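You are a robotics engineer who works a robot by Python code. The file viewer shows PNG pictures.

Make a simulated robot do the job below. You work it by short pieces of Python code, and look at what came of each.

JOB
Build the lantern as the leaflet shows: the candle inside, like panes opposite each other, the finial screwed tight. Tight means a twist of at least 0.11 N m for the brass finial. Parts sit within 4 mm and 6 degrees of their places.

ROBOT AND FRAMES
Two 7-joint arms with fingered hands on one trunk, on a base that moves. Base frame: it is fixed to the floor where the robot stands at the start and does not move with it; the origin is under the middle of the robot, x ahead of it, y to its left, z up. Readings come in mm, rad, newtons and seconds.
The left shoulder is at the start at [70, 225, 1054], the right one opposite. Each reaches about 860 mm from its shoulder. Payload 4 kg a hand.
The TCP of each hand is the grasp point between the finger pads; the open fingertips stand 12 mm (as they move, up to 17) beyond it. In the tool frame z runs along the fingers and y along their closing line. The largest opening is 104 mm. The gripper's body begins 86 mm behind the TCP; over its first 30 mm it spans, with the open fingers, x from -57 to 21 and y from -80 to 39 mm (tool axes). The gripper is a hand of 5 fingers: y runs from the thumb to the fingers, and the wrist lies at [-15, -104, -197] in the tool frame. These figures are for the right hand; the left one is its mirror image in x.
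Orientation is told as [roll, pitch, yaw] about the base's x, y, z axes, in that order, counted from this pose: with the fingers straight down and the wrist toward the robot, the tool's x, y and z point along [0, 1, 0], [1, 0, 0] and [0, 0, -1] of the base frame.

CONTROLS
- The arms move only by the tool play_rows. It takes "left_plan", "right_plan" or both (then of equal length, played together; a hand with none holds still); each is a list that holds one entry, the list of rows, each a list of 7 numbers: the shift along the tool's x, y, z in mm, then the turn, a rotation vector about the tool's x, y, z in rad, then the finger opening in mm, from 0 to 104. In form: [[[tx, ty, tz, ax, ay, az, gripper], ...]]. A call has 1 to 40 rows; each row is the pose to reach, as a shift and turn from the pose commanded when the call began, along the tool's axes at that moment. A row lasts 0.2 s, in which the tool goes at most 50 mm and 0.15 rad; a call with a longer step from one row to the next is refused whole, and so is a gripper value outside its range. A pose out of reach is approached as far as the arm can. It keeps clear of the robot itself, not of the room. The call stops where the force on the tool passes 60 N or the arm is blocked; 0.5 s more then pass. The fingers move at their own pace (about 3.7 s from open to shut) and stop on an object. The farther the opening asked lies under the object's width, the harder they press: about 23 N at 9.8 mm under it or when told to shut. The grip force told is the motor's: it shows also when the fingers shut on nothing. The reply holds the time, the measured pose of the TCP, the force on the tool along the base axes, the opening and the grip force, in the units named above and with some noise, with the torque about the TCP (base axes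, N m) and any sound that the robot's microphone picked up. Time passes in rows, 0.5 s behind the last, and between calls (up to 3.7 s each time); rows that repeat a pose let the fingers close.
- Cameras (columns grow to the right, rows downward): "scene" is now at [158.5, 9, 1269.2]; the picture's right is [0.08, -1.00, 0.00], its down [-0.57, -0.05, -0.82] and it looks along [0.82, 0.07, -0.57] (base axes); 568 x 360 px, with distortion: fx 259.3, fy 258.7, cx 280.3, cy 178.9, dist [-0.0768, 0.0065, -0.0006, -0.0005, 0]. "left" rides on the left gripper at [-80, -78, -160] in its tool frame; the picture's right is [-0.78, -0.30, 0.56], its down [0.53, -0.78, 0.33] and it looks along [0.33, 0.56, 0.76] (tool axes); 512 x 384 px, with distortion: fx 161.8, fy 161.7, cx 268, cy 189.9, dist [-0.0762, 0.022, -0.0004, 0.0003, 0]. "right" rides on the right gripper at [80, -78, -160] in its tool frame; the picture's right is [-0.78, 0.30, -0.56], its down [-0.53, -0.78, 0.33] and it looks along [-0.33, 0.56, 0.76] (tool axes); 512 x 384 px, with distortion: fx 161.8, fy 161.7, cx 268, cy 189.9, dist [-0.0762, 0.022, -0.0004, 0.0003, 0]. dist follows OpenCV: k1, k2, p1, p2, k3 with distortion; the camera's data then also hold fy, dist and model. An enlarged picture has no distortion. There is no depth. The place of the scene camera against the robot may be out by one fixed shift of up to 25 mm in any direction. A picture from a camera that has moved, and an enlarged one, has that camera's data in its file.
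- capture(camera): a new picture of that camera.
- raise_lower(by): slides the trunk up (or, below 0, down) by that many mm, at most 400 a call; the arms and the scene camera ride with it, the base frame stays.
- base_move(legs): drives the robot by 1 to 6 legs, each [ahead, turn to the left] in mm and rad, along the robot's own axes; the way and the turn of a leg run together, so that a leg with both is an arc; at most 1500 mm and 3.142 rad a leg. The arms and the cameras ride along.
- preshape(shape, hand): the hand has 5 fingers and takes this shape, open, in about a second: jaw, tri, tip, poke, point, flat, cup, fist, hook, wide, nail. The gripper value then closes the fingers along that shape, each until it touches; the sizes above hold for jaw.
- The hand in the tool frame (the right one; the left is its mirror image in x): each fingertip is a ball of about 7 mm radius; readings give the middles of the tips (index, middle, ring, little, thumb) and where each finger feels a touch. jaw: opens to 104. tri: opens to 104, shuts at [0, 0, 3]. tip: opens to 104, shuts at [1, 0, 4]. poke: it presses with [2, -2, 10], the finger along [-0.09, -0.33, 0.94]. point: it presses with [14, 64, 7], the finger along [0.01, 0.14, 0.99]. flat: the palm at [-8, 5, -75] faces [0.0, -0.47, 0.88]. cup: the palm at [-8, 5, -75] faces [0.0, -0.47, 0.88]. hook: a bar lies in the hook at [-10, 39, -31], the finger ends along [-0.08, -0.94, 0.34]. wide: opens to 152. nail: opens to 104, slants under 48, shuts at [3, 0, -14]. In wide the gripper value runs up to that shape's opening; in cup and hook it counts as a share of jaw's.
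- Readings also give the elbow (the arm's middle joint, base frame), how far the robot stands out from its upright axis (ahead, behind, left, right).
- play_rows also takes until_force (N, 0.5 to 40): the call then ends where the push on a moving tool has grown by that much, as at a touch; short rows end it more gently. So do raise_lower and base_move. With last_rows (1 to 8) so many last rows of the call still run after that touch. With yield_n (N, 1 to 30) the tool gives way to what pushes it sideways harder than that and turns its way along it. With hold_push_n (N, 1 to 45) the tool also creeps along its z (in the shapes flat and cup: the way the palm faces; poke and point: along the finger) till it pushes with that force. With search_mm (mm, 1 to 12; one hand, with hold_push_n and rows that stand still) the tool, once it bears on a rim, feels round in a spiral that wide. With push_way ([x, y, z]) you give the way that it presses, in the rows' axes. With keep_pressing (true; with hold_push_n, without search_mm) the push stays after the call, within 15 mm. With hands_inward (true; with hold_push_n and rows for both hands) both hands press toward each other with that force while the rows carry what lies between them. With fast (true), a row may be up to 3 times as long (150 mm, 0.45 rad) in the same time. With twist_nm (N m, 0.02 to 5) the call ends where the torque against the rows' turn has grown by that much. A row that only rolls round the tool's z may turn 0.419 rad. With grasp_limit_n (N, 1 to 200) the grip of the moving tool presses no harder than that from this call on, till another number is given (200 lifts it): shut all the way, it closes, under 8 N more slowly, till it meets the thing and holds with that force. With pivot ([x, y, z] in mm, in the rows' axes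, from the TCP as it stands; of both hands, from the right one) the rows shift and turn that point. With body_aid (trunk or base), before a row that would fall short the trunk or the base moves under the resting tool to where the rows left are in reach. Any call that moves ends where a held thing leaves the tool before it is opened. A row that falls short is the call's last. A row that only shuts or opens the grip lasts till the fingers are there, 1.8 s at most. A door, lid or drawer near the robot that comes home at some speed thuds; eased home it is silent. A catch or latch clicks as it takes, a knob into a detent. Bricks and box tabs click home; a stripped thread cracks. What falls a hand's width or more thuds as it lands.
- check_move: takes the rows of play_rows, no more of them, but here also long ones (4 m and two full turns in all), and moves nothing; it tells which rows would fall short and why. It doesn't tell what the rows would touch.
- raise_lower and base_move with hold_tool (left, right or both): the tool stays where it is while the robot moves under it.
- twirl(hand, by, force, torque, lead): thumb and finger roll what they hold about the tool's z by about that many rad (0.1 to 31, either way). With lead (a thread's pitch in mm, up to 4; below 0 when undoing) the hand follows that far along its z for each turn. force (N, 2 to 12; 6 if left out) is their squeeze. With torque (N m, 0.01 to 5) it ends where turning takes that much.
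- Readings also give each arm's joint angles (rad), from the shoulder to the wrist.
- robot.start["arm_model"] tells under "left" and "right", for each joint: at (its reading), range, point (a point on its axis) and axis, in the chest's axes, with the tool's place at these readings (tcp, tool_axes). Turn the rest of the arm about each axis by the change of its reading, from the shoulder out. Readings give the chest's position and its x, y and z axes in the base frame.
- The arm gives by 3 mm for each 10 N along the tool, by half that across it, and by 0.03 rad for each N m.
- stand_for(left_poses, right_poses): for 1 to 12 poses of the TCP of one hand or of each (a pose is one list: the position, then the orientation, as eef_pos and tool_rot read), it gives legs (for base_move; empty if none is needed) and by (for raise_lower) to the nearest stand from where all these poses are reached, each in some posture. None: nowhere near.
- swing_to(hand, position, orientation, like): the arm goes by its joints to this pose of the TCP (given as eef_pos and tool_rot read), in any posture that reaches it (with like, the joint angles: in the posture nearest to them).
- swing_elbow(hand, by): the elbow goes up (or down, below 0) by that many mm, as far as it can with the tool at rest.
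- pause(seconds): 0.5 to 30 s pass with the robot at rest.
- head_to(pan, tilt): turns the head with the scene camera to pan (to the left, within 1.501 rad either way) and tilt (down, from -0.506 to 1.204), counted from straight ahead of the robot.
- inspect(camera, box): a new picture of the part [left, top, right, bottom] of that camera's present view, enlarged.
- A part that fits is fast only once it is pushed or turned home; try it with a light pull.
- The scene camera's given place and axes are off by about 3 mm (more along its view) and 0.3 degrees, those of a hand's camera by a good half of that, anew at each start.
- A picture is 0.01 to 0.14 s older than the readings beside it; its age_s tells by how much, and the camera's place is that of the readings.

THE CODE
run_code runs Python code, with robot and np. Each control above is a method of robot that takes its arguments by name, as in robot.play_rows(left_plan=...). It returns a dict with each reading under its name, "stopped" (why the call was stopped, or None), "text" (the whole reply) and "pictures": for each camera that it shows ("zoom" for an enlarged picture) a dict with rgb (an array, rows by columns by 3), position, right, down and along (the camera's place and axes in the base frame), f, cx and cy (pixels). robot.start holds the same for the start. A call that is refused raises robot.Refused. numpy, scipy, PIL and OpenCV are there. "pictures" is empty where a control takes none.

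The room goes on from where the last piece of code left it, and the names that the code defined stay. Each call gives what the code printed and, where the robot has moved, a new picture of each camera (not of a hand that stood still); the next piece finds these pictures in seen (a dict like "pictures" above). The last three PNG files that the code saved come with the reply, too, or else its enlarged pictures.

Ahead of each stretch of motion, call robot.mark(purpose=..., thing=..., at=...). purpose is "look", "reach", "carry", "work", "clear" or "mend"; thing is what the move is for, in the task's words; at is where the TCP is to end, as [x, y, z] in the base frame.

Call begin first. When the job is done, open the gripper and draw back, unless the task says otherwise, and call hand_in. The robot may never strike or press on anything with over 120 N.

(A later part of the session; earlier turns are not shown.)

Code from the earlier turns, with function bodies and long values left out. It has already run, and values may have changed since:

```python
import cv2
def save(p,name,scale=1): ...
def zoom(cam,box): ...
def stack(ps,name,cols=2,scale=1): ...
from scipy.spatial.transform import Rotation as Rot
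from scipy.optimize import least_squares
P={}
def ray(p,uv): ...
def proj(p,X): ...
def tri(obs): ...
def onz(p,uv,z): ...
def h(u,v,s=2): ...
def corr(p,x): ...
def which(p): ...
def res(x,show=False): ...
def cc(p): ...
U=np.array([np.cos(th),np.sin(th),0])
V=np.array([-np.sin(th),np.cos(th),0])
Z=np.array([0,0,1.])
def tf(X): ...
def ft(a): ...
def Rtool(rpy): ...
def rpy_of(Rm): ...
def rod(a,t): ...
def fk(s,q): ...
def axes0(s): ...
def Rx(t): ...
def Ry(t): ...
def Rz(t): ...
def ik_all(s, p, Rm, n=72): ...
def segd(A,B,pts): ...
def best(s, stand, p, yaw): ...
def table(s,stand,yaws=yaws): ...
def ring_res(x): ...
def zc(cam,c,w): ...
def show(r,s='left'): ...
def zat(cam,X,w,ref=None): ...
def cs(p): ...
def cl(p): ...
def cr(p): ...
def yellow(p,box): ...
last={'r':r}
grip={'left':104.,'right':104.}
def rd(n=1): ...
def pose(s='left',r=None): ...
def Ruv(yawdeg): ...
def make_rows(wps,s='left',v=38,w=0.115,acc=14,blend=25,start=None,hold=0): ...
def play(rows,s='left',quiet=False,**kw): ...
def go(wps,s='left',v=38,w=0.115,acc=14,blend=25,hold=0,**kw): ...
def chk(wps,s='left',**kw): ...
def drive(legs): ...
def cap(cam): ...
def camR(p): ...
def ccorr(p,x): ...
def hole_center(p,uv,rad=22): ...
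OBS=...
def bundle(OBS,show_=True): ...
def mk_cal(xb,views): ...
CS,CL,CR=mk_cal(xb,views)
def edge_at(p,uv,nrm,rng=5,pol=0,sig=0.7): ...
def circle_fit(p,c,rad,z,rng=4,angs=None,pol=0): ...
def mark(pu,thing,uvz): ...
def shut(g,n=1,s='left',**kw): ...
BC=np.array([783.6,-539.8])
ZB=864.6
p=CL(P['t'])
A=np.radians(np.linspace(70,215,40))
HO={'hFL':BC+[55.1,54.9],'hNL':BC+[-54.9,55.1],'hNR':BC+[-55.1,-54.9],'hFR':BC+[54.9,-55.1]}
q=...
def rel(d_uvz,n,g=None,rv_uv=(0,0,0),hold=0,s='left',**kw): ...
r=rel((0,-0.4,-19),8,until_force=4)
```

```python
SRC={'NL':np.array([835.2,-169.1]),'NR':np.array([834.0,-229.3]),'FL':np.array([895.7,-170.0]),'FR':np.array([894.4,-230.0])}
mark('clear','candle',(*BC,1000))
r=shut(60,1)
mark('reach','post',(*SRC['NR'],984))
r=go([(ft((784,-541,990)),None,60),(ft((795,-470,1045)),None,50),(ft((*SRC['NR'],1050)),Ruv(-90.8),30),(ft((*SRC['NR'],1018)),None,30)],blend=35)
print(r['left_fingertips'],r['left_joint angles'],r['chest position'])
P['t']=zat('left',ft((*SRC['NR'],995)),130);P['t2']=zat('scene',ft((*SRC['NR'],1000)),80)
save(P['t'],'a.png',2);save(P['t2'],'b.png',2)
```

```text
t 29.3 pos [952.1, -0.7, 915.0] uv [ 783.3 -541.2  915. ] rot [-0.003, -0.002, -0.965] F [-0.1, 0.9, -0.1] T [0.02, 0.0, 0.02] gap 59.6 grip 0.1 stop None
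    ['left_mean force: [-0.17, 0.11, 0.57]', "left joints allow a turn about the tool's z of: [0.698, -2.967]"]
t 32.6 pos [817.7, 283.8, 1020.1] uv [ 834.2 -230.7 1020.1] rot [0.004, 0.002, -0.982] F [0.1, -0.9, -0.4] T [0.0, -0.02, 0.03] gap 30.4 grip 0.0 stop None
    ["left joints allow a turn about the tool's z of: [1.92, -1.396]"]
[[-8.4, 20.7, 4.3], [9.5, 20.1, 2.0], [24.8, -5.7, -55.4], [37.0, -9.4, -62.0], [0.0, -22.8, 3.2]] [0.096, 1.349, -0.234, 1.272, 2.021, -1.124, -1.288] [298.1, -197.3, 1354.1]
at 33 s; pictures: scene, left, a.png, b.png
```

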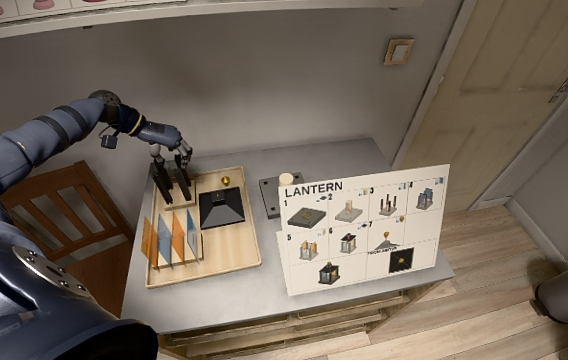

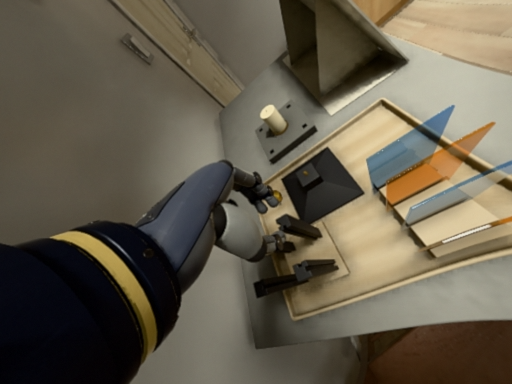

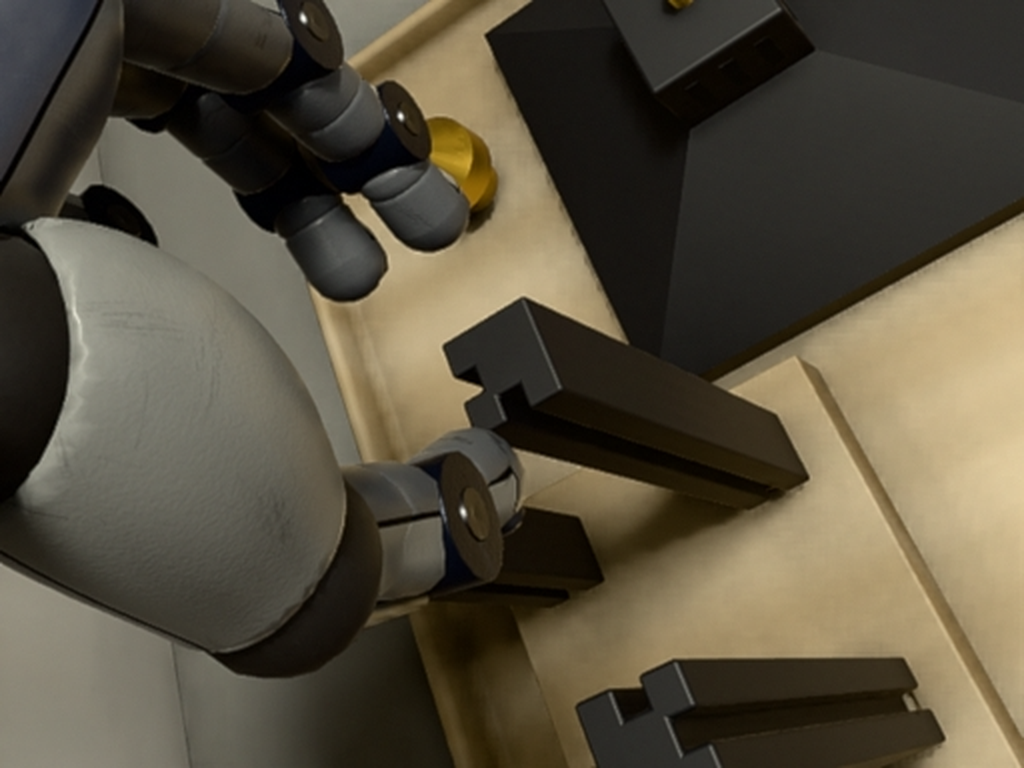

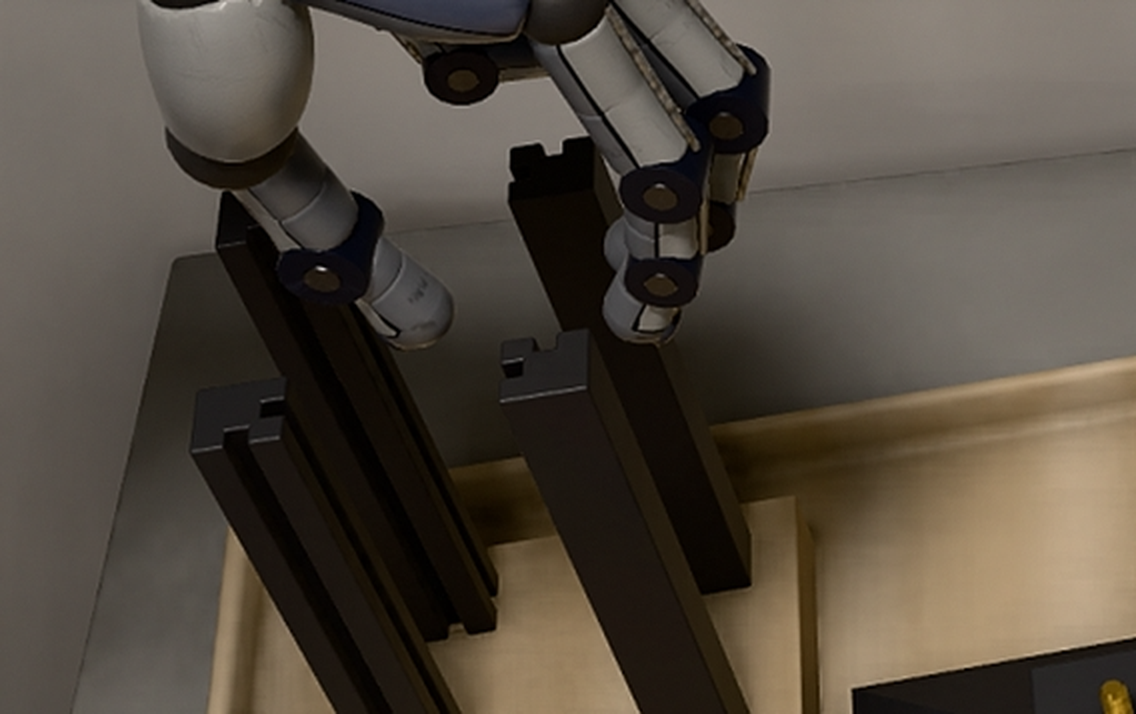

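```python
L,S=CL(P['t']),CS(P['t2']);p0,Rs=pose()
new={'NR_top_nl':((562,391),(500,402)),'NR_top_nr':((523,296),(587,386)),'NR_top_fr':((442,347),(588,330)),'NR_top_fl':((478,440),(501,343)),
'thumb_pin':((477,512),(320,278)),'dip_pin':((404,120),(659,285)),'pip_pin':((315,21),(657,196)),'NL_top_nr':((674,658),(286,435))}
for k,(a,b) in new.items():
    X,e=tri([(L,h(*a)),(S,h(*b))]);print(k,tf(X).round(1),(Rs.T@(X-p0)).round(1),e)
    if k in ('NR_top_nl','NR_top_nr','NR_top_fr','NL_top_nr'): OBS+=[(k,P['t'],'l','l4',np.array(h(*a))),(k,P['t2'],'s','s4',np.array(h(*b)))]
OBS+=[('NR_bot_nr',P['t'],'l','l4',np.array(h(775,412))),('NR_bot_nl',P['t'],'l','l4',np.array(h(810,478)))]
print(tf(onz(L,h(775,412),863)),tf(onz(L,h(810,478),863)))
print([ (proj(L,p0+Rs@np.array(f))[0]*2).round() for f in last['r']['left_fingertips']],[ (proj(S,p0+Rs@np.array(f))[0]*2).round() for f in last['r']['left_fingertips']])
for k in ('hFL','hNL','hNR'):
    X=ft((*HO[k],ZB));q=zat('left',X,85);uv=hole_center(q,proj(CL(q),X)[0],25);OBS.append((k,q,'l','l4',uv));print(k,tf(onz(CL(q),uv,ZB))[:2]-HO[k])
for k in ('hFL','hNL','hFR'):
    X=ft((*HO[k],ZB));q=zat('scene',X,95);uv=hole_center(q,proj(CS(q),X)[0],22);OBS.append((k,q,'s','s4',uv));print(k,tf(onz(CS(q),uv,ZB))[:2]-HO[k])
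P['l_roof4']=zat('left',ft((810,-325,880)),120);P['s_roof4']=zat('scene',ft((810,-325,880)),110)
P['l_panes4']=zc('left',(432,180),165);P['s_panes4']=zat('scene',ft((660,-195,920)),130)
save(P['l_panes4'],'a.png',2);save(P['s_panes4'],'b.png',2)
```

```text
NR_top_nl [ 825.1 -220.4  998.8] [ -9.4 -10.2  21.3] [0.37, 0.37]
NR_top_nr [ 824.5 -237.7  999.6] [-9.7  7.2 20.4] [0.29, 0.29]
NR_top_fr [ 841.9 -237.7  999. ] [ 7.7  6.9 21.2] [0.57, 0.57]
NR_top_fl [ 841.9 -220.3  999.1] [  7.4 -10.5  21.1] [0.34, 0.34]
thumb_pin [ 827.8 -197.7 1037.3] [ -6.9 -32.9 -17.2] [0.15, 0.15]
dip_pin [ 819.6 -259.9 1029. ] [-14.1  29.4  -9. ] [0.75, 0.75]
pip_pin [ 816.8 -266.  1054. ] [-16.8  35.5 -34. ] [0.14, 0.14]
NL_top_nr [ 825.7 -178.6  998.9] [ -9.4 -52.   21.3] [0.15, 0.15]
[ 825.96  -239.649  863.   ] [ 826.039 -221.812  863.   ]
[array([441., 207.]), array([351., 261.]), array([ 45., 384.]), array([-60., 448.]), array([487., 478.])] [array([633., 314.]), array([628., 246.]), array([410.,   3.]), array([382., -60.]), array([409., 316.])]
hFL [ 1.099 -1.218]
hNL [ 1.125 -1.239]
hNR [ 1.22  -1.131]
hFL [0.108 0.192]
hNL [-0.065 -0.031]
hFR [0.197 0.065]
at 33 s; pictures: a.png, b.png
```

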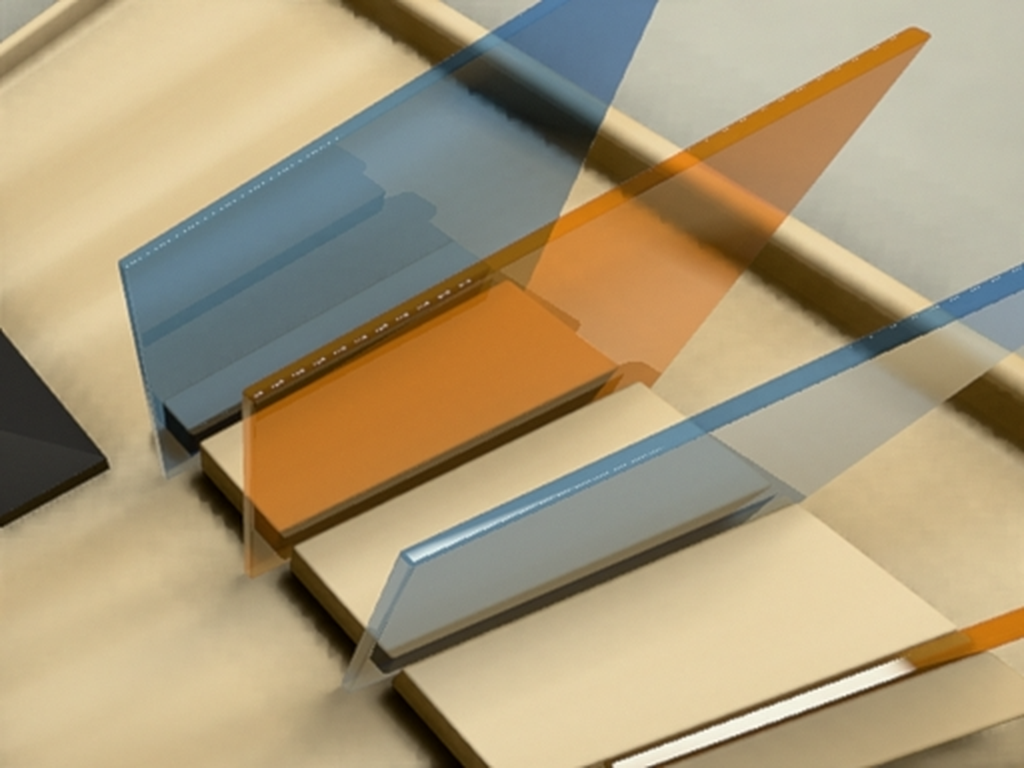

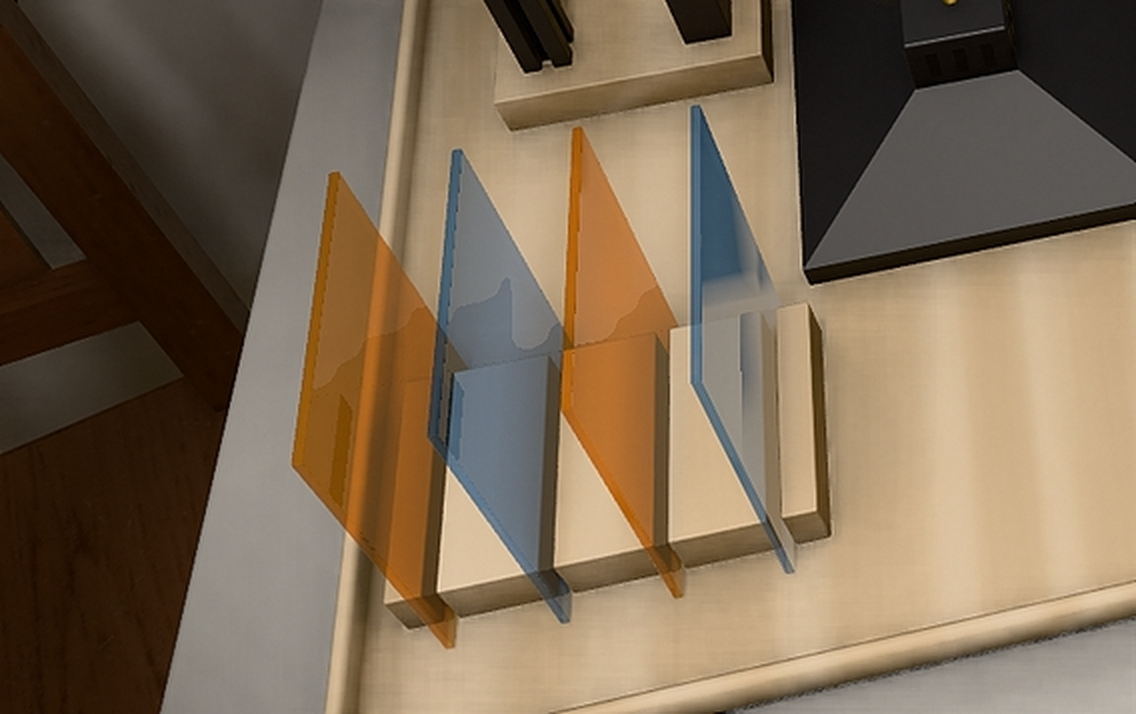

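```python
def trel(d,a=(0,0,0),g=None,s='left'):
    p0,Rs=pose(s);return (p0+Rs@np.array(d,float),Rs@Rot.from_rotvec(a).as_matrix(),g)
r=go([(ft((833.2,-229.5,984)),Ruv(-90.8),28)])
if r['stopped'] is None and np.linalg.norm(r['left_contact_force'])<3 and abs(tf(r['left_eef_pos'])[0]-833.2)<1.5:
    r=shut(4,2,grasp_limit_n=23);print(r['left_fingertips'])
P['t']=zat('left',ft((*SRC['NR'],965)),100);P['t2']=zat('scene',ft((*SRC['NR'],950)),95)
save(P['t'],'a.png',2);save(P['t2'],'b.png',2)
```

```text
t 33.9 pos [815.4, 285.2, 982.6] uv [ 833.1 -228.3  982.6] rot [-0.006, 0.003, -0.98] F [0.8, 0.0, -0.3] T [-0.03, 0.01, 0.0] gap 28.7 grip 0.0 stop None
    ["left joints allow a turn about the tool's z of: [1.745, -1.396]"]
t 35.6 pos [815.4, 285.7, 982.9] uv [ 833.4 -227.8  982.9] rot [-0.005, 0.004, -0.978] F [-0.3, 0.6, 0.7] T [-0.04, 0.0, 0.14] gap 10.5 grip 19.8 stop None
    ['left_mean force: [-0.04, 0.19, 0.18]', 'left_touch: [[-10.2, 12.7, 4.0], [4.6, 8.0, -1.1], -, -, [-0.6, -5.2, 2.5]]', "left joints allow a turn about the tool's z of: [1.745, -1.396]"]
[[-9.7, 16.1, 4.3], [9.7, 5.0, -0.2], [25.3, -6.5, -61.6], [36.2, -7.7, -66.9], [-1.2, -10.3, 2.1]]
at 36 s; pictures: scene, left, a.png, b.png
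```

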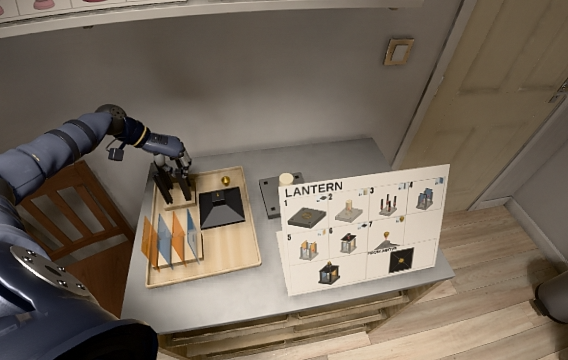

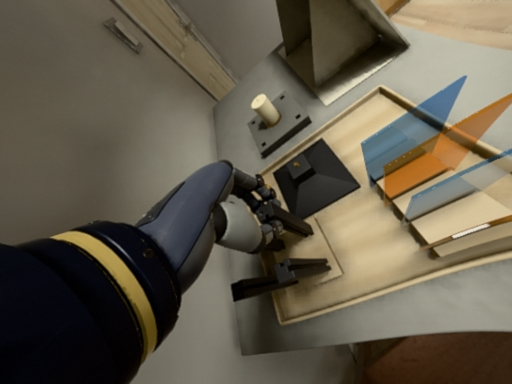

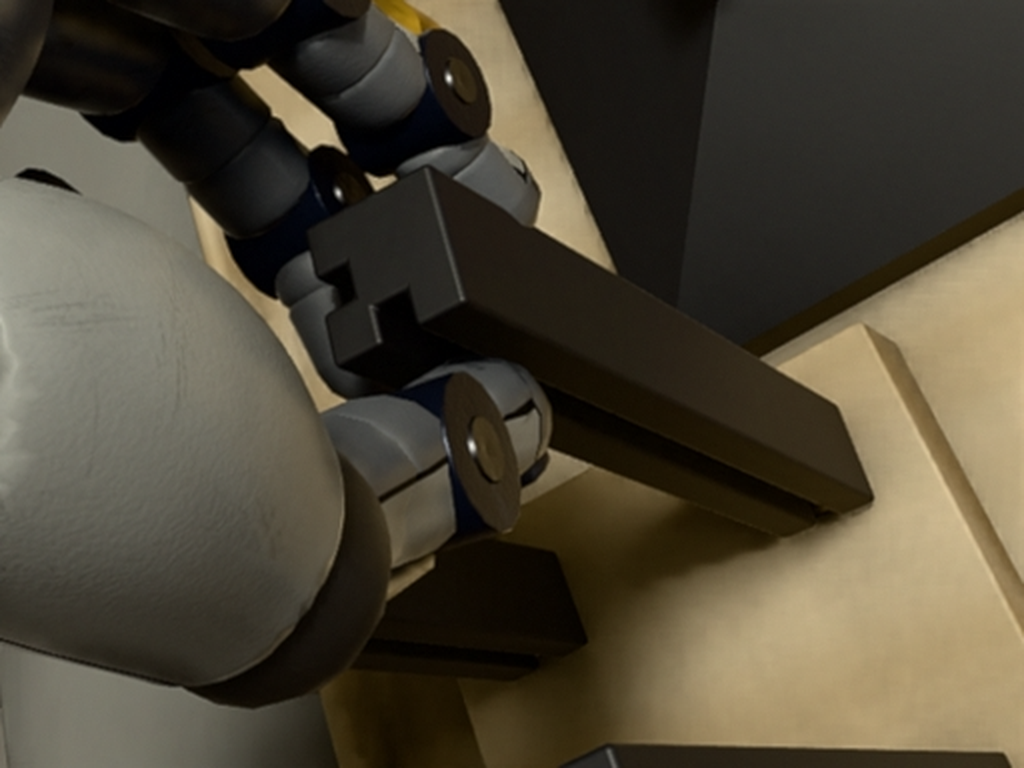

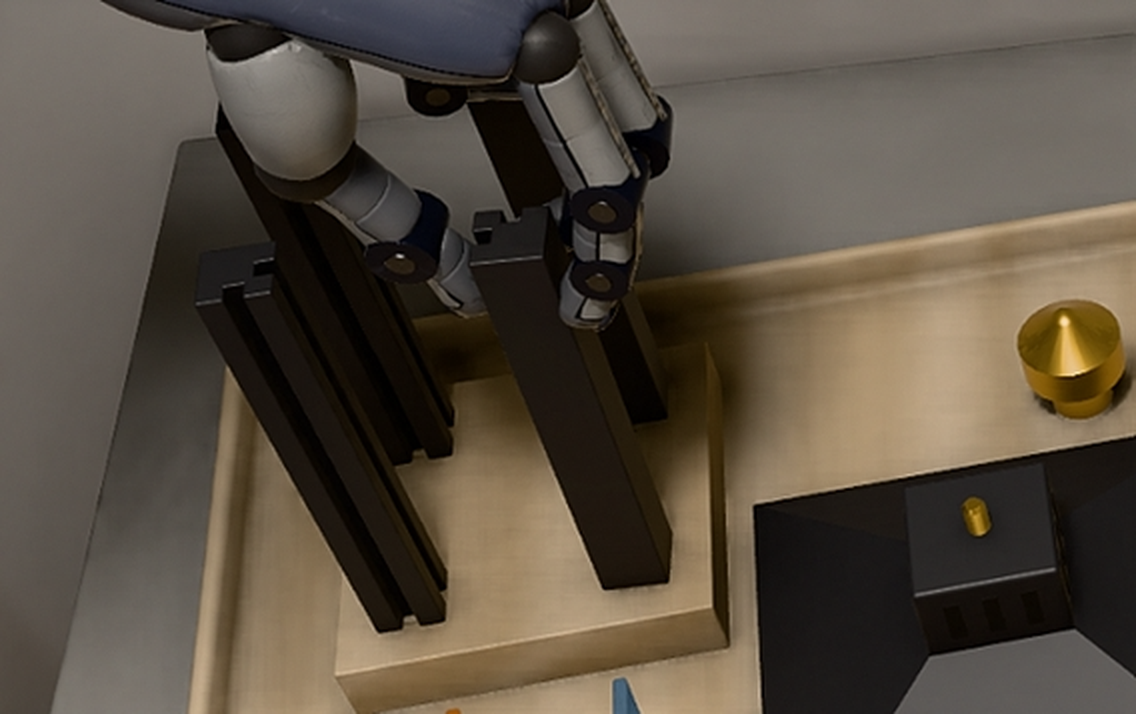

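```python
mark('mend','post',(*SRC['NR'],1022))
r=shut(30,1)
r=go([(ft((833.2,-229.5,1022)),Ruv(-90.8),30)])
r=robot.preshape(shape='tip',hand='left');last['r']=r;show(r);print(r['left_fingertips']);grip['left']=r['left_finger_gap']
P['t']=zat('left',ft((*SRC['NR'],965)),130);P['t2']=zat('scene',ft((*SRC['NR'],950)),95)
save(P['t'],'a.png',2);save(P['t2'],'b.png',2)
```

```text
t 37.0 pos [815.6, 285.2, 982.8] uv [ 833.3 -228.4  982.8] rot [-0.006, 0.004, -0.981] F [-0.2, 1.1, -0.1] T [-0.01, 0.0, 0.03] gap 29.6 grip 0.1 stop None
    ['left_mean force: [-0.22, 0.29, 0.05]', "left joints allow a turn about the tool's z of: [1.745, -1.396]"]
t 38.3 pos [817.0, 284.3, 1022.4] uv [ 833.9 -229.9 1022.4] rot [0.005, 0.005, -0.982] F [-1.3, 0.9, 0.3] T [0.01, -0.02, 0.0] gap 29.4 grip 0.1 stop None
    ["left joints allow a turn about the tool's z of: [1.92, -1.396]"]
t 39.2 pos [816.8, 284.3, 1022.6] uv [ 833.8 -229.8 1022.6] rot [0.007, 0.005, -0.982] F [0.6, 0.8, 0.3] T [-0.01, 0.01, 0.0] gap 102.1 grip 0.0 stop None
[[-2.3, 56.9, 2.9], [8.5, -4.3, -43.1], [23.8, -6.9, -56.3], [36.6, -8.7, -62.0], [-0.7, -58.9, 1.9]]
at 39 s; pictures: scene, left, a.png, b.png
```

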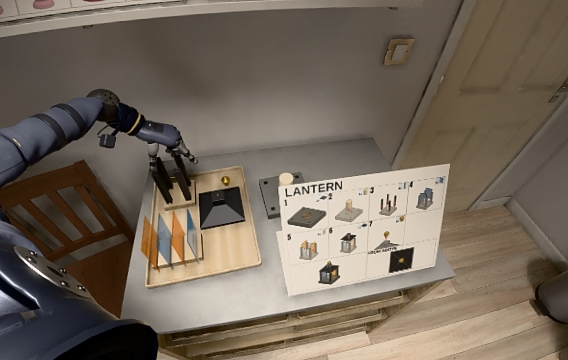

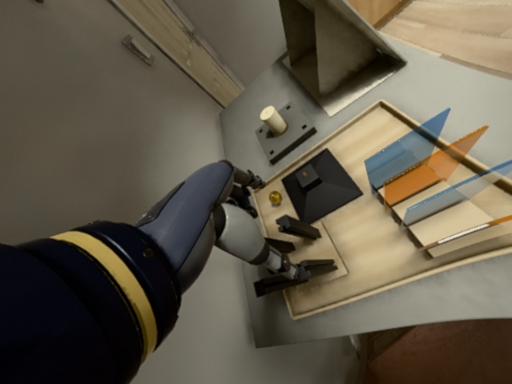

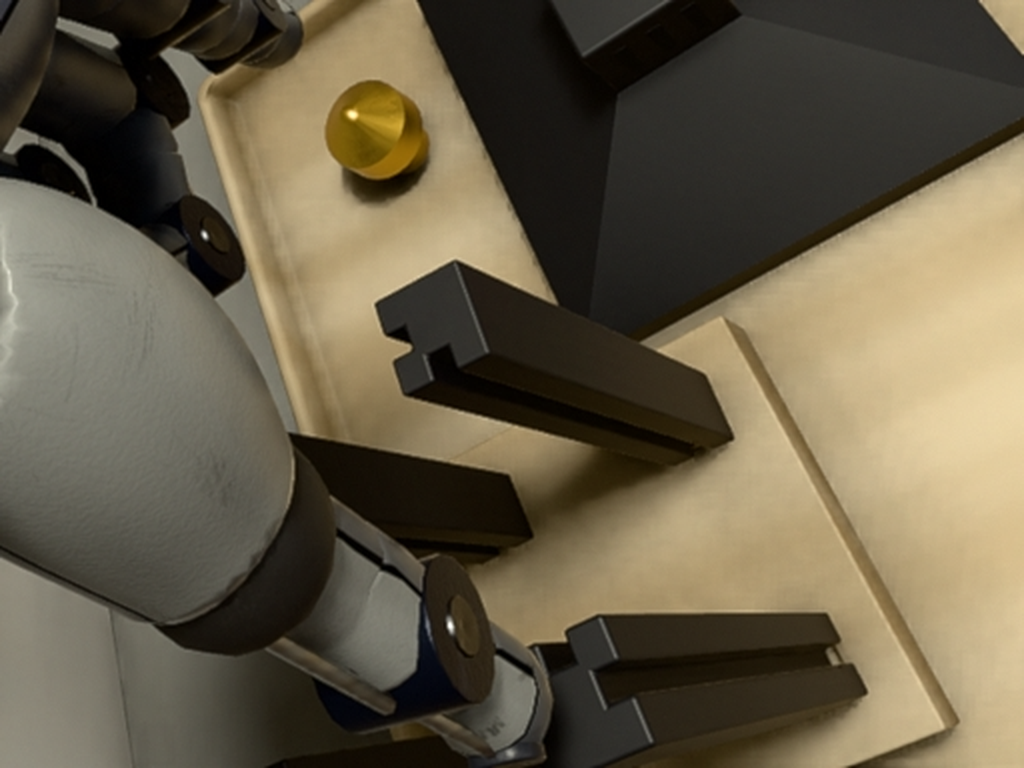

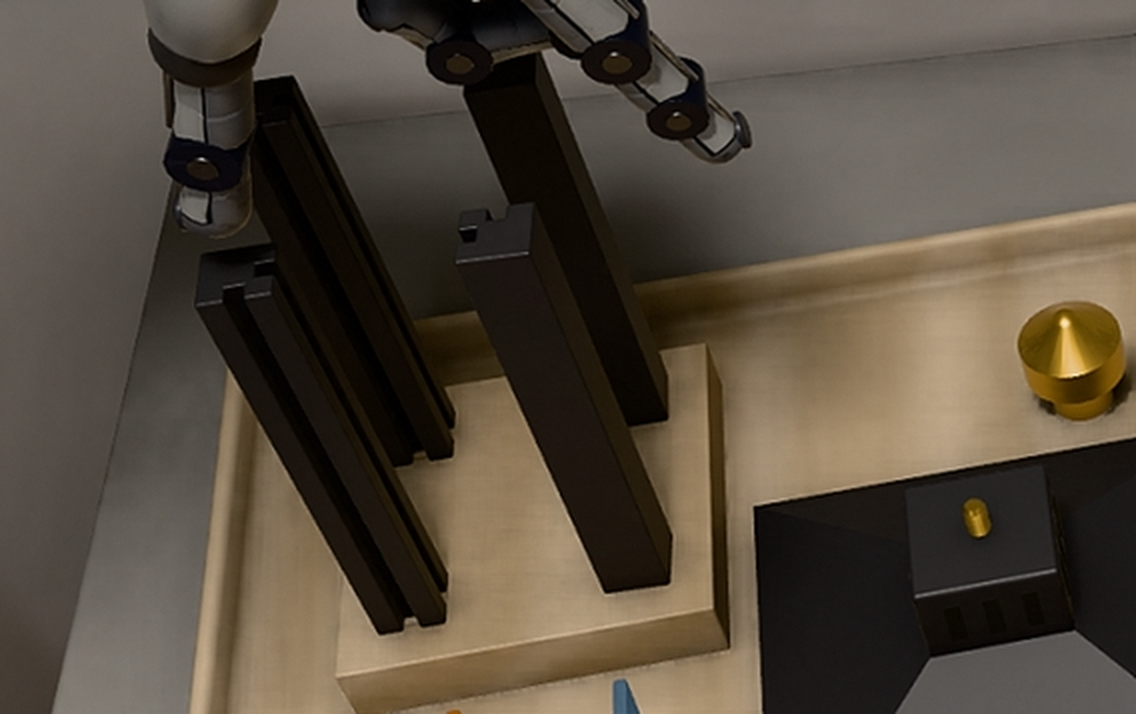

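```python
MUV=np.array([U,V,Z]).T
def box_edges(lo,hi):
    lo,hi=np.array(lo,float),np.array(hi,float);E=[]
    for ax in range(3):
        a,b=[i for i in range(3) if i!=ax]
        for sa in(0,1):
            for sb in(0,1):
                A=lo.copy();A[a]=(lo,hi)[sa][a];A[b]=(lo,hi)[sb][b];B=A.copy();B[ax]=hi[ax]
                E.append((A,B,np.eye(3)[a]*(2*sa-1),np.eye(3)[b]*(2*sb-1)))
    return E
def vis_edges(E,c,Rm,p,mode):
    cam=Rm.T@(np.array(p['position'])-c);out=[]
    for A,B,n1,n2 in E:
        k=int((cam-A)@n1>0)+int((cam-A)@n2>0)
        if k==1 or (k==2 and mode!='sil') or mode=='all': out.append((A,B,k,n1+n2))
    return out
def fit_model(E,c,Rm,pics,rngs=(10,6,3,2),mode='sil',pol=1,thr=0.12,prior=(5,0.1),step=3.0,free=None):
    c0,R0_=c.copy(),Rm.copy();x=np.zeros(6)
    pw=np.array([prior[0]]*3+[prior[1]]*3) if free is None else np.array(free)
    def PR(x): return c0+MUV@x[:3],Rot.from_rotvec(MUV@x[3:]).as_matrix()@R0_
    for rng in rngs:
        c,Rm=PR(x);D=[]
        for p in pics:
            Hh,Ww=p['rgb'].shape[:2];d=[]
            for A,B,k,no in vis_edges(E,c,Rm,p,mode):
                Ln=np.linalg.norm(B-A);n=max(int(Ln/step),4) if Ln>6 else 1
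                for t in (np.arange(n)+.5)/n:
                    X=A+(B-A)*t;uv=proj(p,[c+Rm@X,c+Rm@(X+(B-A)/Ln),c+Rm@(X+no)])
                    if not(8<uv[0,0]<Ww-8 and 8<uv[0,1]<Hh-8): continue
                    tg=uv[1]-uv[0];tg/=np.linalg.norm(tg);nr=np.array([-tg[1],tg[0]])
                    if nr@(uv[2]-uv[0])<0: nr=-nr
                    e,m=edge_at(p,uv[0],nr,rng,pol if k==1 else 0)
                    if m>thr and abs((e-uv[0])@nr)<rng-.2: d.append(np.r_[X,e,nr])
            if d: D.append((p,np.array(d)))
        def res(x):
            c,Rm=PR(x)
            return np.concatenate([((proj(p,c+d[:,:3]@Rm.T)-d[:,3:5])*d[:,5:7]).sum(1) for p,d in D]+[x/pw*.5])
        sol=least_squares(res,x,loss='cauchy',f_scale=max(rng/5,.5),x_scale=[1,1,1,.01,.01,.01]);x=sol.x
    c,Rm=PR(x)
    return c,Rm,(len(sol.fun)-6,round(float(np.median(np.abs(sol.fun))),2),round(float(np.mean(np.abs(sol.fun)<1)),2))
def overlay(p,items,sc=2,mode='vis',gam=0.6):
    im=cv2.resize((255*(p['rgb']/255.)**gam).astype(np.uint8),None,fx=sc,fy=sc,interpolation=cv2.INTER_CUBIC)
    for j,(E,c,Rm) in enumerate(items):
        for A,B,k,no in vis_edges(E,c,Rm,p,mode):
            uv=(proj(p,[c+Rm@A,c+Rm@B])+.5)*sc-.5
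            cv2.line(im,tuple((uv[0]*16).astype(int).tolist()),tuple((uv[1]*16).astype(int).tolist()),[(0,255,0),(255,0,0),(0,255,255),(255,0,255),(255,255,0)][j%5],1,cv2.LINE_AA,4)
    return im
PW=17.1;PL=135
EP=box_edges((-PW/2,-PW/2,-PL),(PW/2,PW/2,0))   # origin: top centre
def rep(c,Rm,Lz=PL):
    p0,Rs=pose()
    print('top',tf(c).round(2),'foot',tf(c-Rm[:,2]*Lz).round(2),'rot deg',np.degrees(Rot.from_matrix(MUV.T@Rm).as_euler('zyx'))[::-1].round(2),'| tool: top',(Rs.T@(c-p0)).round(2),'foot',(Rs.T@(c-Rm[:,2]*Lz-p0)).round(2))
L,S=CL(P['t']),CS(P['t2'])
c,Rm,q=fit_model(EP,ft((833.3,-229,998.5)),MUV,[L,S]);print(q);rep(c,Rm)
stack([overlay(L,[(EP,c,Rm)],1.5),overlay(S,[(EP,c,Rm)],1.5)],'a.png')
P['l_fin5']=P['t'];P['s_fin5']=P['t2']
```

```text
(177, 0.23, 0.9)
top [ 829.9  -229.58 1002.4 ] foot [ 830.34 -229.89  867.4 ] rot deg [-0.13 -0.19 -4.52] | tool: top [-4.02 -0.06 20.17] foot [ -4.52   0.92 155.17]
at 39 s; pictures: a.png
```

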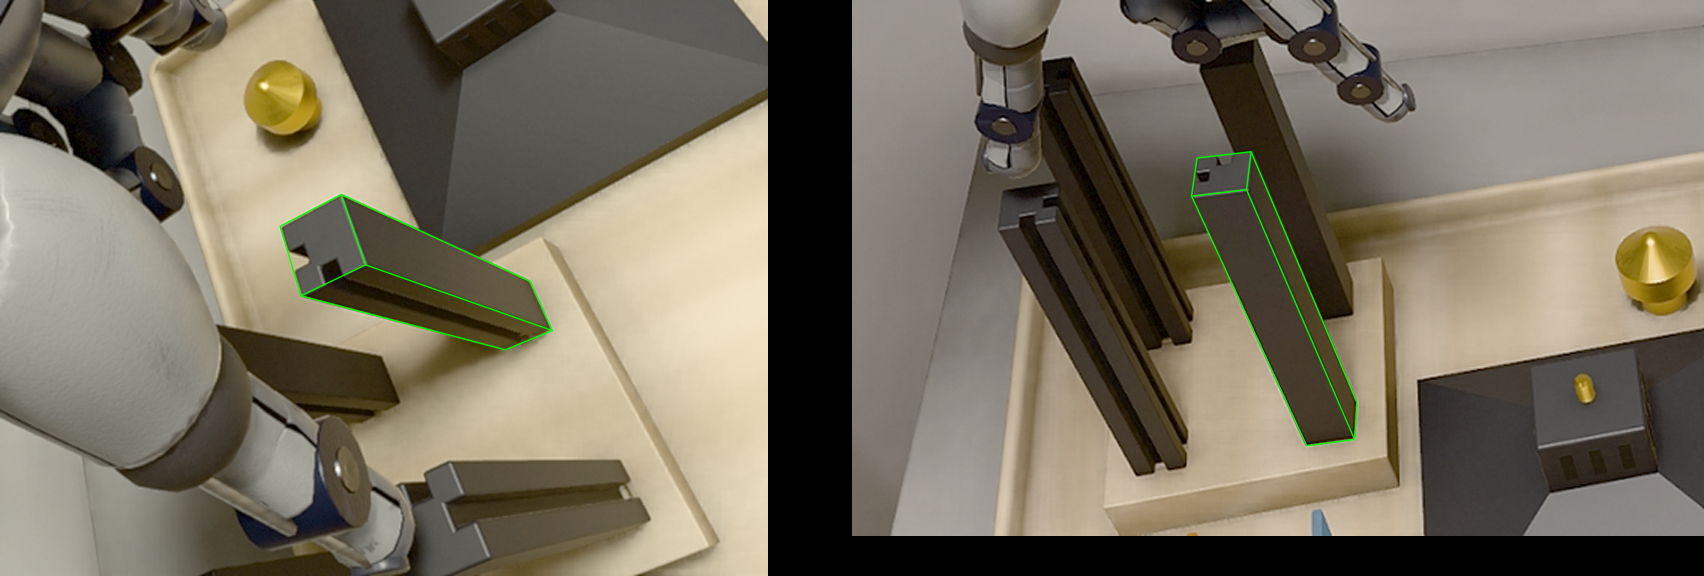

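```python
for k,uv in {'NL_top_nr':(602,614),'NL_bot_nr':(826,612),'NL_bot_nl':(867,692),'blk_top_nr':(722,317),'blk_bot_nr':(741,327),'fin':(349,114),'NL_top_nl':(652,743)}.items(): OBS.append((k,P['t'],'l','l5',np.array(h(*uv))))
for k,uv in {'NL_top_nr':(271,291),'NL_top_nl':(196,304),'NL_bot_nl':(380,634),'NL_bot_nr':(445,621),'blk_top_nr':(713,610),'blk_bot_nr':(728,647),'fin':(1063,316)}.items(): OBS.append((k,P['t2'],'s','s5',np.array(h(*uv))))
for k in ('hFL','hNL','hNR'):
    X=ft((*HO[k],ZB));q=zat('left',X,85);uv=hole_center(q,proj(CL(q),X)[0],25);OBS.append((k,q,'l','l5',uv));print(k,tf(onz(CL(q),uv,ZB))[:2]-HO[k])
for k in ('hFL','hNL','hFR'):
    X=ft((*HO[k],ZB));q=zat('scene',X,95);uv=hole_center(q,proj(CS(q),X)[0],22);OBS.append((k,q,'s','s5',uv));print(k,tf(onz(CS(q),uv,ZB))[:2]-HO[k])
for k,uv in {'p4ft':(121,264),'p3ft':(248,395),'p2ft':(407,557),'p3nt':(922,30)}.items(): OBS.append((k,P['l_panes4'],'l','l4',np.array(h(*uv))))
for k,uv in {'p4ft':(695,106),'p3ft':(577,128),'p2ft':(457,150),'p1ft':(334,172),'p4nt':(695,384),'p3nt':(566,411),'p2nt':(433,438),'p1nt':(297,466),'p4nb':(790,573),'p3nb':(679,597),'p2nb':(566,622),'p1nb':(450,647)}.items(): OBS.append((k,P['s_panes4'],'s','s4',np.array(h(*uv))))
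import time
def bundle(OBS,show_=True,pv=(.3,.0007)):
    cnt={}
    for o in OBS: cnt[o[0]]=cnt.get(o[0],0)+1
    O=[o for o in OBS if cnt[o[0]]>1]
    views=sorted({o[3] for o in O});nms=sorted({o[0] for o in O})
    ci=np.array(['slr'.index(o[2]) for o in O]);vi=np.array([views.index(o[3]) for o in O]);ni=np.array([nms.index(o[0]) for o in O])
    C=np.array([camR(o[1]) for o in O]);pos=np.array([o[1]['position'] for o in O]);f=np.array([o[1]['f'] for o in O]);uv=np.array([o[4]-[o[1]['cx'],o[1]['cy']] for o in O])
    Rsh=np.array([(Rz(0 if o[3] in('s0','s1') else -0.146) if o[2]=='s' else np.zeros((3,3))) for o in O])
    X0=np.array([tri([({'s':CS,'l':CL,'r':CR}[o[2]](o[1]),o[4]) for o in O if o[0]==k])[0] for k in nms])
    nv=len(views);n=21+6*nv
    pr=np.array([3,3,4,.005,.005,.005]+[1.7,1.7,2,.003,.003,.003]*2+[14]*3+([pv[0]]*3+[pv[1]]*3)*nv)
    def res(x):
        d=x[:18].reshape(3,6)[ci]+x[21:n].reshape(nv,6)[vi]
        ps=pos+np.einsum('nij,nj->ni',C,d[:,:3])+Rsh@x[18:21]
        C2=C@Rot.from_rotvec(d[:,3:]).as_matrix()
        c=np.einsum('nji,nj->ni',C2,(X0+x[n:].reshape(-1,3))[ni]-ps)
        return np.r_[((f[:,None]*c[:,:2]/c[:,2:]-uv)/0.5).ravel(),x[:n]/pr]
    sol=least_squares(res,np.zeros(n+3*len(nms)),x_scale='jac',loss='soft_l1',f_scale=2)
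    x=sol.x;pts={k:X0[i]+x[n+3*i:n+3*i+3] for i,k in enumerate(nms)}
    cov=np.sqrt(np.diag(np.linalg.inv(sol.jac.T@sol.jac)))
    print(np.c_[x[:18].reshape(3,6)[:,:3],x[:18].reshape(3,6)[:,3:]*1000],x[18:21],'sd',cov[6:9],cov[9:12]*1000)
    if show_:
        for j,v_ in enumerate(views): print(v_,x[21+6*j:24+6*j],x[24+6*j:27+6*j]*1000)
        for k,X in pts.items(): print(k,tf(X).round(1))
    print('rms',np.sqrt(np.mean(sol.fun**2)),[(o[0],o[3]) for o,e in zip(O,np.abs(sol.fun[:2*len(O)].reshape(-1,2)).max(1)) if e>4])
    return x,views,pts
xb,views,pts3=bundle(OBS)
def mk_cal(xb,views):
    js=[j for j,v_ in enumerate(views) if v_[0]=='s' and v_ not in('s0','s1')]
    dv=np.mean([xb[21+6*j:27+6*j] for j in js],0)
    def CS(p):
        q=ccorr(p,xb[:6]+dv);q['position']=q['position']+Rz(-0.146)@xb[18:21];return q
    return CS,(lambda p:ccorr(p,xb[6:12])),(lambda p:ccorr(p,xb[12:18]))
CS,CL,CR=mk_cal(xb,views)
L,S=CL(P['t']),CS(P['t2'])
for PW in(17.1,17.4,17.7):
    EP=box_edges((-PW/2,-PW/2,-PL),(PW/2,PW/2,0))
    c,Rm,q=fit_model(EP,ft((832,-229,998.5)),MUV,[L,S],mode='vis');print(PW,q);rep(c,Rm)
```

```text
hFL [-2.446 -2.664]
hNL [-2.665 -2.773]
hNR [-2.905 -3.237]
hFL [-0.079  0.276]
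hNL [ 0.051 -0.072]
hFR [0.315 0.012]
[[ 0.355 -2.497  7.558 -0.589  3.001 -6.036]
 [ 0.12   1.206 -0.74   2.633 -1.307 -2.181]
 [ 0.965  1.286 -0.103 -3.593  1.462  0.536]] [ 4.709  6.453 -9.192] sd [0.885 0.733 1.178] [0.975 0.959 1.106]
l0 [ 0.142  0.509 -0.258] [-0.127  0.2   -0.074]
l1 [-0.026 -0.345  0.469] [ 0.38  -1.228 -0.519]
l2 [-0.084 -0.167  0.239] [ 0.488 -0.168  0.016]
l3 [ 0.119 -0.265 -0.206] [ 0.241  0.179 -0.169]
l4 [ 0.458 -0.189 -0.554] [0.444 1.665 0.153]
l5 [-0.939  1.128  0.251] [-2.582 -0.448  0.473]
r0 [ 0.224 -0.065  0.125] [-0.186  1.099  0.899]
r1 [-0.189  0.104 -0.128] [ 0.016 -0.951 -0.851]
s0 [0.176 0.063 0.118] [-0.262 -0.094 -0.194]
s1 [-0.055 -0.015 -0.091] [0.001 0.329 0.07 ]
s2 [-0.056  0.022 -0.097] [ 0.083 -0.124 -0.072]
s4 [-0.06  -0.116  0.069] [ 0.033 -0.048  0.42 ]
s5 [0.004 0.021 0.033] [ 0.129  0.001 -0.317]
FL_top_nl [ 886.2 -160.9  996.9]
FL_top_nr [ 885.4 -178.2  997.8]
FR_top_nl [ 884.6 -221.1  997.7]
FR_top_nr [ 884.2 -238.1  997.9]
NL_bot_nl [ 825.2 -160.2  863.5]
NL_bot_nr [ 824.9 -177.5  863.8]
NL_top_nl [ 825.4 -160.2  997.7]
NL_top_nr [ 824.7 -177.6  998.4]
NR_bot_nl [ 824.3 -220.1  864. ]
NR_bot_nr [ 823.7 -237.6  864.6]
NR_top_fl [ 841.3 -220.5  998.4]
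NR_top_fr [ 841.3 -237.6  998.2]
NR_top_nl [ 824.4 -220.2  998. ]
NR_top_nr [ 823.8 -237.5  998.5]
bFL [ 858.5 -465.2  839.3]
bNR [ 708.2 -613.7  839.6]
blk_bot_nr [ 812.6 -248.3  845. ]
blk_top_nr [ 813.  -248.4  862.2]
cFL [ 858.  -465.1  864.3]
cFR [ 857.4 -613.9  865. ]
cNL [ 708.3 -464.8  864.3]
cNR [ 708.2 -614.1  864.4]
fin [ 880.6 -354.2  881.2]
hFL [ 837.9 -484.5  864.7]
hFR [ 837.8 -594.4  865. ]
hNL [ 728.  -484.6  864.9]
hNR [ 727.9 -594.6  864.7]
leaf [ 659.9 -477.7  841.3]
p1ft [ 708.3 -143.   975.9]
p1nb [ 610.  -138.3  844.2]
p1nt [ 609.6 -142.   974.8]
p2ft [ 707.  -179.4  976.4]
p2nb [ 609.5 -174.5  844.1]
p2nt [ 609.4 -178.1  975.2]
p3ft [ 706.7 -215.3  976. ]
p3nb [ 609.2 -210.1  843.8]
p3nt [ 608.2 -214.2  976.3]
p4ft [ 706.4 -251.4  976.3]
p4nb [ 608.8 -246.3  843.9]
p4nt [ 607.1 -250.2  978.1]
roofFL [ 852.3 -259.1  855.2]
roofNR [ 715.  -393.4  856.8]
wick [ 615.6 -381.7  911.6]
rms 0.7382793070420305 [('NL_top_nr', 's4')]
17.1 (286, 0.27, 0.86)
top [ 829.85 -229.26 1000.87] foot [ 830.21 -229.77  865.88] rot deg [-0.22 -0.15 -2.93] | tool: top [-4.08 -0.37 21.7 ] foot [ -4.66   0.81 156.69]
17.4 (280, 0.26, 0.91)
top [ 830.02 -229.45 1000.58] foot [ 830.32 -229.82  865.58] rot deg [-0.16 -0.13 -2.81] | tool: top [-3.91 -0.18 22.  ] foot [ -4.55   0.86 156.99]
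17.7 (277, 0.2, 0.78)
top [ 830.34 -229.49 1000.3 ] foot [ 830.47 -229.65  865.3 ] rot deg [-0.07 -0.05 -1.83] | tool: top [-3.6  -0.14 22.28] foot [ -4.41   0.69 157.27]
at 39 s; pictures: 159_zoom.png, 161_zoom.png, 163_zoom.png
```

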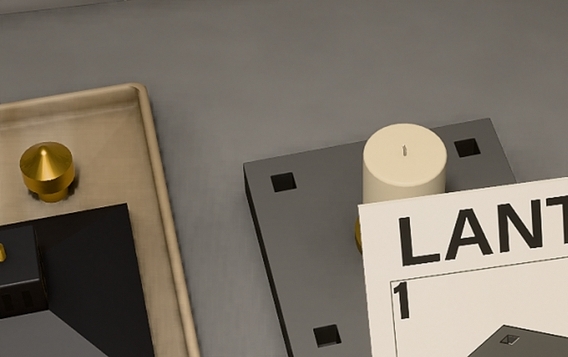

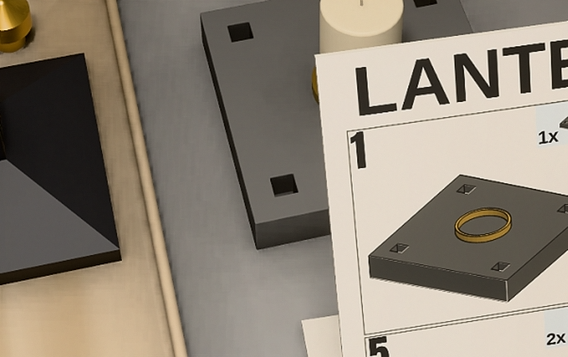

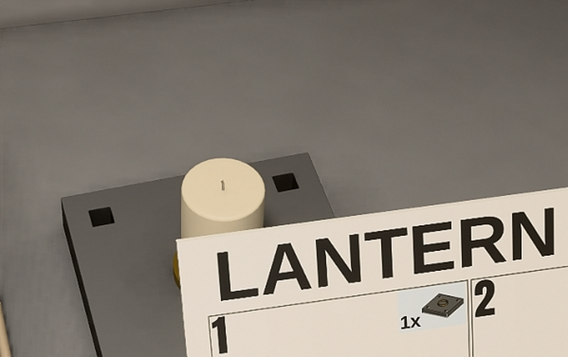

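```python
def true_tool(praw,x):
    a=CL(praw);b=ccorr(a,x);dR=camR(b)@np.linalg.inv(camR(a));dR=Rot.from_matrix(dR).as_matrix();p0,Rs=pose()
    return np.array(b['position'])+dR@(p0-np.array(a['position'])),dR@Rs
j=views.index('l5');xl=xb[21+6*j:27+6*j]
L=ccorr(CL(P['t']),xl);TT=true_tool(P['t'],xl);print(tf(TT[0]),rpy_of(TT[1]))
def rep(c,Rm,Lz=PL):
    p0,Rs=TT
    print('top',tf(c).round(2),'foot',tf(c-Rm[:,2]*Lz).round(2),'rot deg',np.degrees(Rot.from_matrix(MUV.T@Rm).as_euler('zyx'))[::-1].round(2),'| tool: top',(Rs.T@(c-p0)).round(2),'foot',(Rs.T@(c-Rm[:,2]*Lz-p0)).round(2))
for PW in(17.1,17.4,17.7):
    EP=box_edges((-PW/2,-PW/2,-PL),(PW/2,PW/2,0))
    c,Rm,q=fit_model(EP,ft((832,-229,998.5)),MUV,[L,S],mode='vis');print(PW,q);rep(c,Rm)
PW=17.4;EP=box_edges((-PW/2,-PW/2,-PL),(PW/2,PW/2,0))
for k in ('NL','FL','FR'):
    c_,R_,q=fit_model(EP,ft((*(SRC[k]+[-1.3,.3]),998.3)),MUV,[L,S,CS(P['s_roof4']),ccorr(CL(P['l_posts1']),xb[21+6*1:27+6*1])],mode='vis',rngs=(5,3,2));print(k,q);rep(c_,R_)
```

```text
[ 835.521 -228.957 1022.525] [ 0.008  0.007 -0.981]
17.1 (286, 0.47, 0.83)
top [ 832.1  -228.74  999.02] foot [ 832.55 -229.15  864.02] rot deg [-0.17 -0.19 -2.85] | tool: top [-3.62 -0.   23.47] foot [ -4.29   1.33 158.46]
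17.4 (279, 0.26, 0.91)
top [ 832.31 -229.06  999.08] foot [ 832.6  -229.07  864.08] rot deg [-0.   -0.13 -2.84] | tool: top [-3.41  0.31 23.42] foot [ -4.24   1.25 158.41]
17.7 (275, 0.24, 0.84)
top [ 832.43 -229.02  999.09] foot [ 832.69 -229.02  864.09] rot deg [ 0.   -0.11 -2.27] | tool: top [-3.29  0.27 23.4 ] foot [ -4.16   1.19 158.4 ]
NL (414, 0.22, 0.89)
top [ 832.95 -168.81  998.62] foot [ 833.73 -168.8   863.62] rot deg [ 0.   -0.33 -1.29] | tool: top [ -3.61 -59.94  24.29] foot [ -3.96 -59.03 159.29]
FL (394, 0.73, 0.62)
top [ 895.55 -169.47  995.28] foot [ 897.66 -168.48  860.3 ] rot deg [ 0.42 -0.89  3.43] | tool: top [ 58.97 -60.12  28.16] foot [ 59.93 -60.21 163.16]
FR (479, 0.26, 0.82)
top [ 892.33 -229.58  998.73] foot [ 893.28 -229.59  863.73] rot deg [-0.   -0.4  -0.74] | tool: top [56.61 -0.   24.27] foot [ 56.43   0.93 159.27]
at 39 s; pictures: none, as the robot has not moved
```

```python
SRC={'NL':np.array([833.0,-168.8]),'NR':np.array([832.3,-229.0]),'FL':np.array([893.3,-169.4]),'FR':np.array([892.4,-229.6])}
mark('reach','post',(*SRC['NR'],984.5))
rows=[[-2.2*(i+1)/11,0,6*(i+1)/11,0,0,0.025*(i+1)/11,30.] for i in range(11)]+[[-2.2,0,z,0,0,0.025,30.] for z in (9,14,21,28,34,37.5)]
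r=play(rows);print(r['left_fingertips'])
P['t']=zat('left',ft((*SRC['NR'],965)),120);P['t2']=zat('scene',ft((*SRC['NR'],950)),95)
c0_,R0p=c,Rm
c1,R1,q=fit_model(EP,c,Rm,[CL(P['t'])],mode='vis',prior=(2,.004));TT=pose();print(q);rep(c1,R1)
stack([overlay(CL(P['t']),[(EP,c1,R1)],1.5),overlay(CS(P['t2']),[(EP,c,Rm)],1.5)],'a.png')
```

```text
t 43.0 pos [815.0, 283.2, 985.6] uv [ 831.7 -229.7  985.6] rot [0.005, 0.003, -0.999] F [0.4, 0.2, 0.0] T [-0.01, -0.01, 0.02] gap 31.8 grip 0.1 stop None
    ["left joints allow a turn about the tool's z of: [1.92, -1.396]"]
[[0.4, 21.5, 4.3], [9.4, -4.3, -46.6], [23.8, -6.9, -56.3], [36.6, -8.7, -62.0], [0.4, -23.2, 2.9]]
(152, 0.24, 0.9)
top [ 832.69 -229.29  998.1 ] foot [ 832.8  -229.29  863.1 ] rot deg [-0.   -0.05 -2.83] | tool: top [  1.07  -0.46 -12.49] foot [  0.5   -0.06 122.51]
at 43 s; pictures: scene, left, a.png
```

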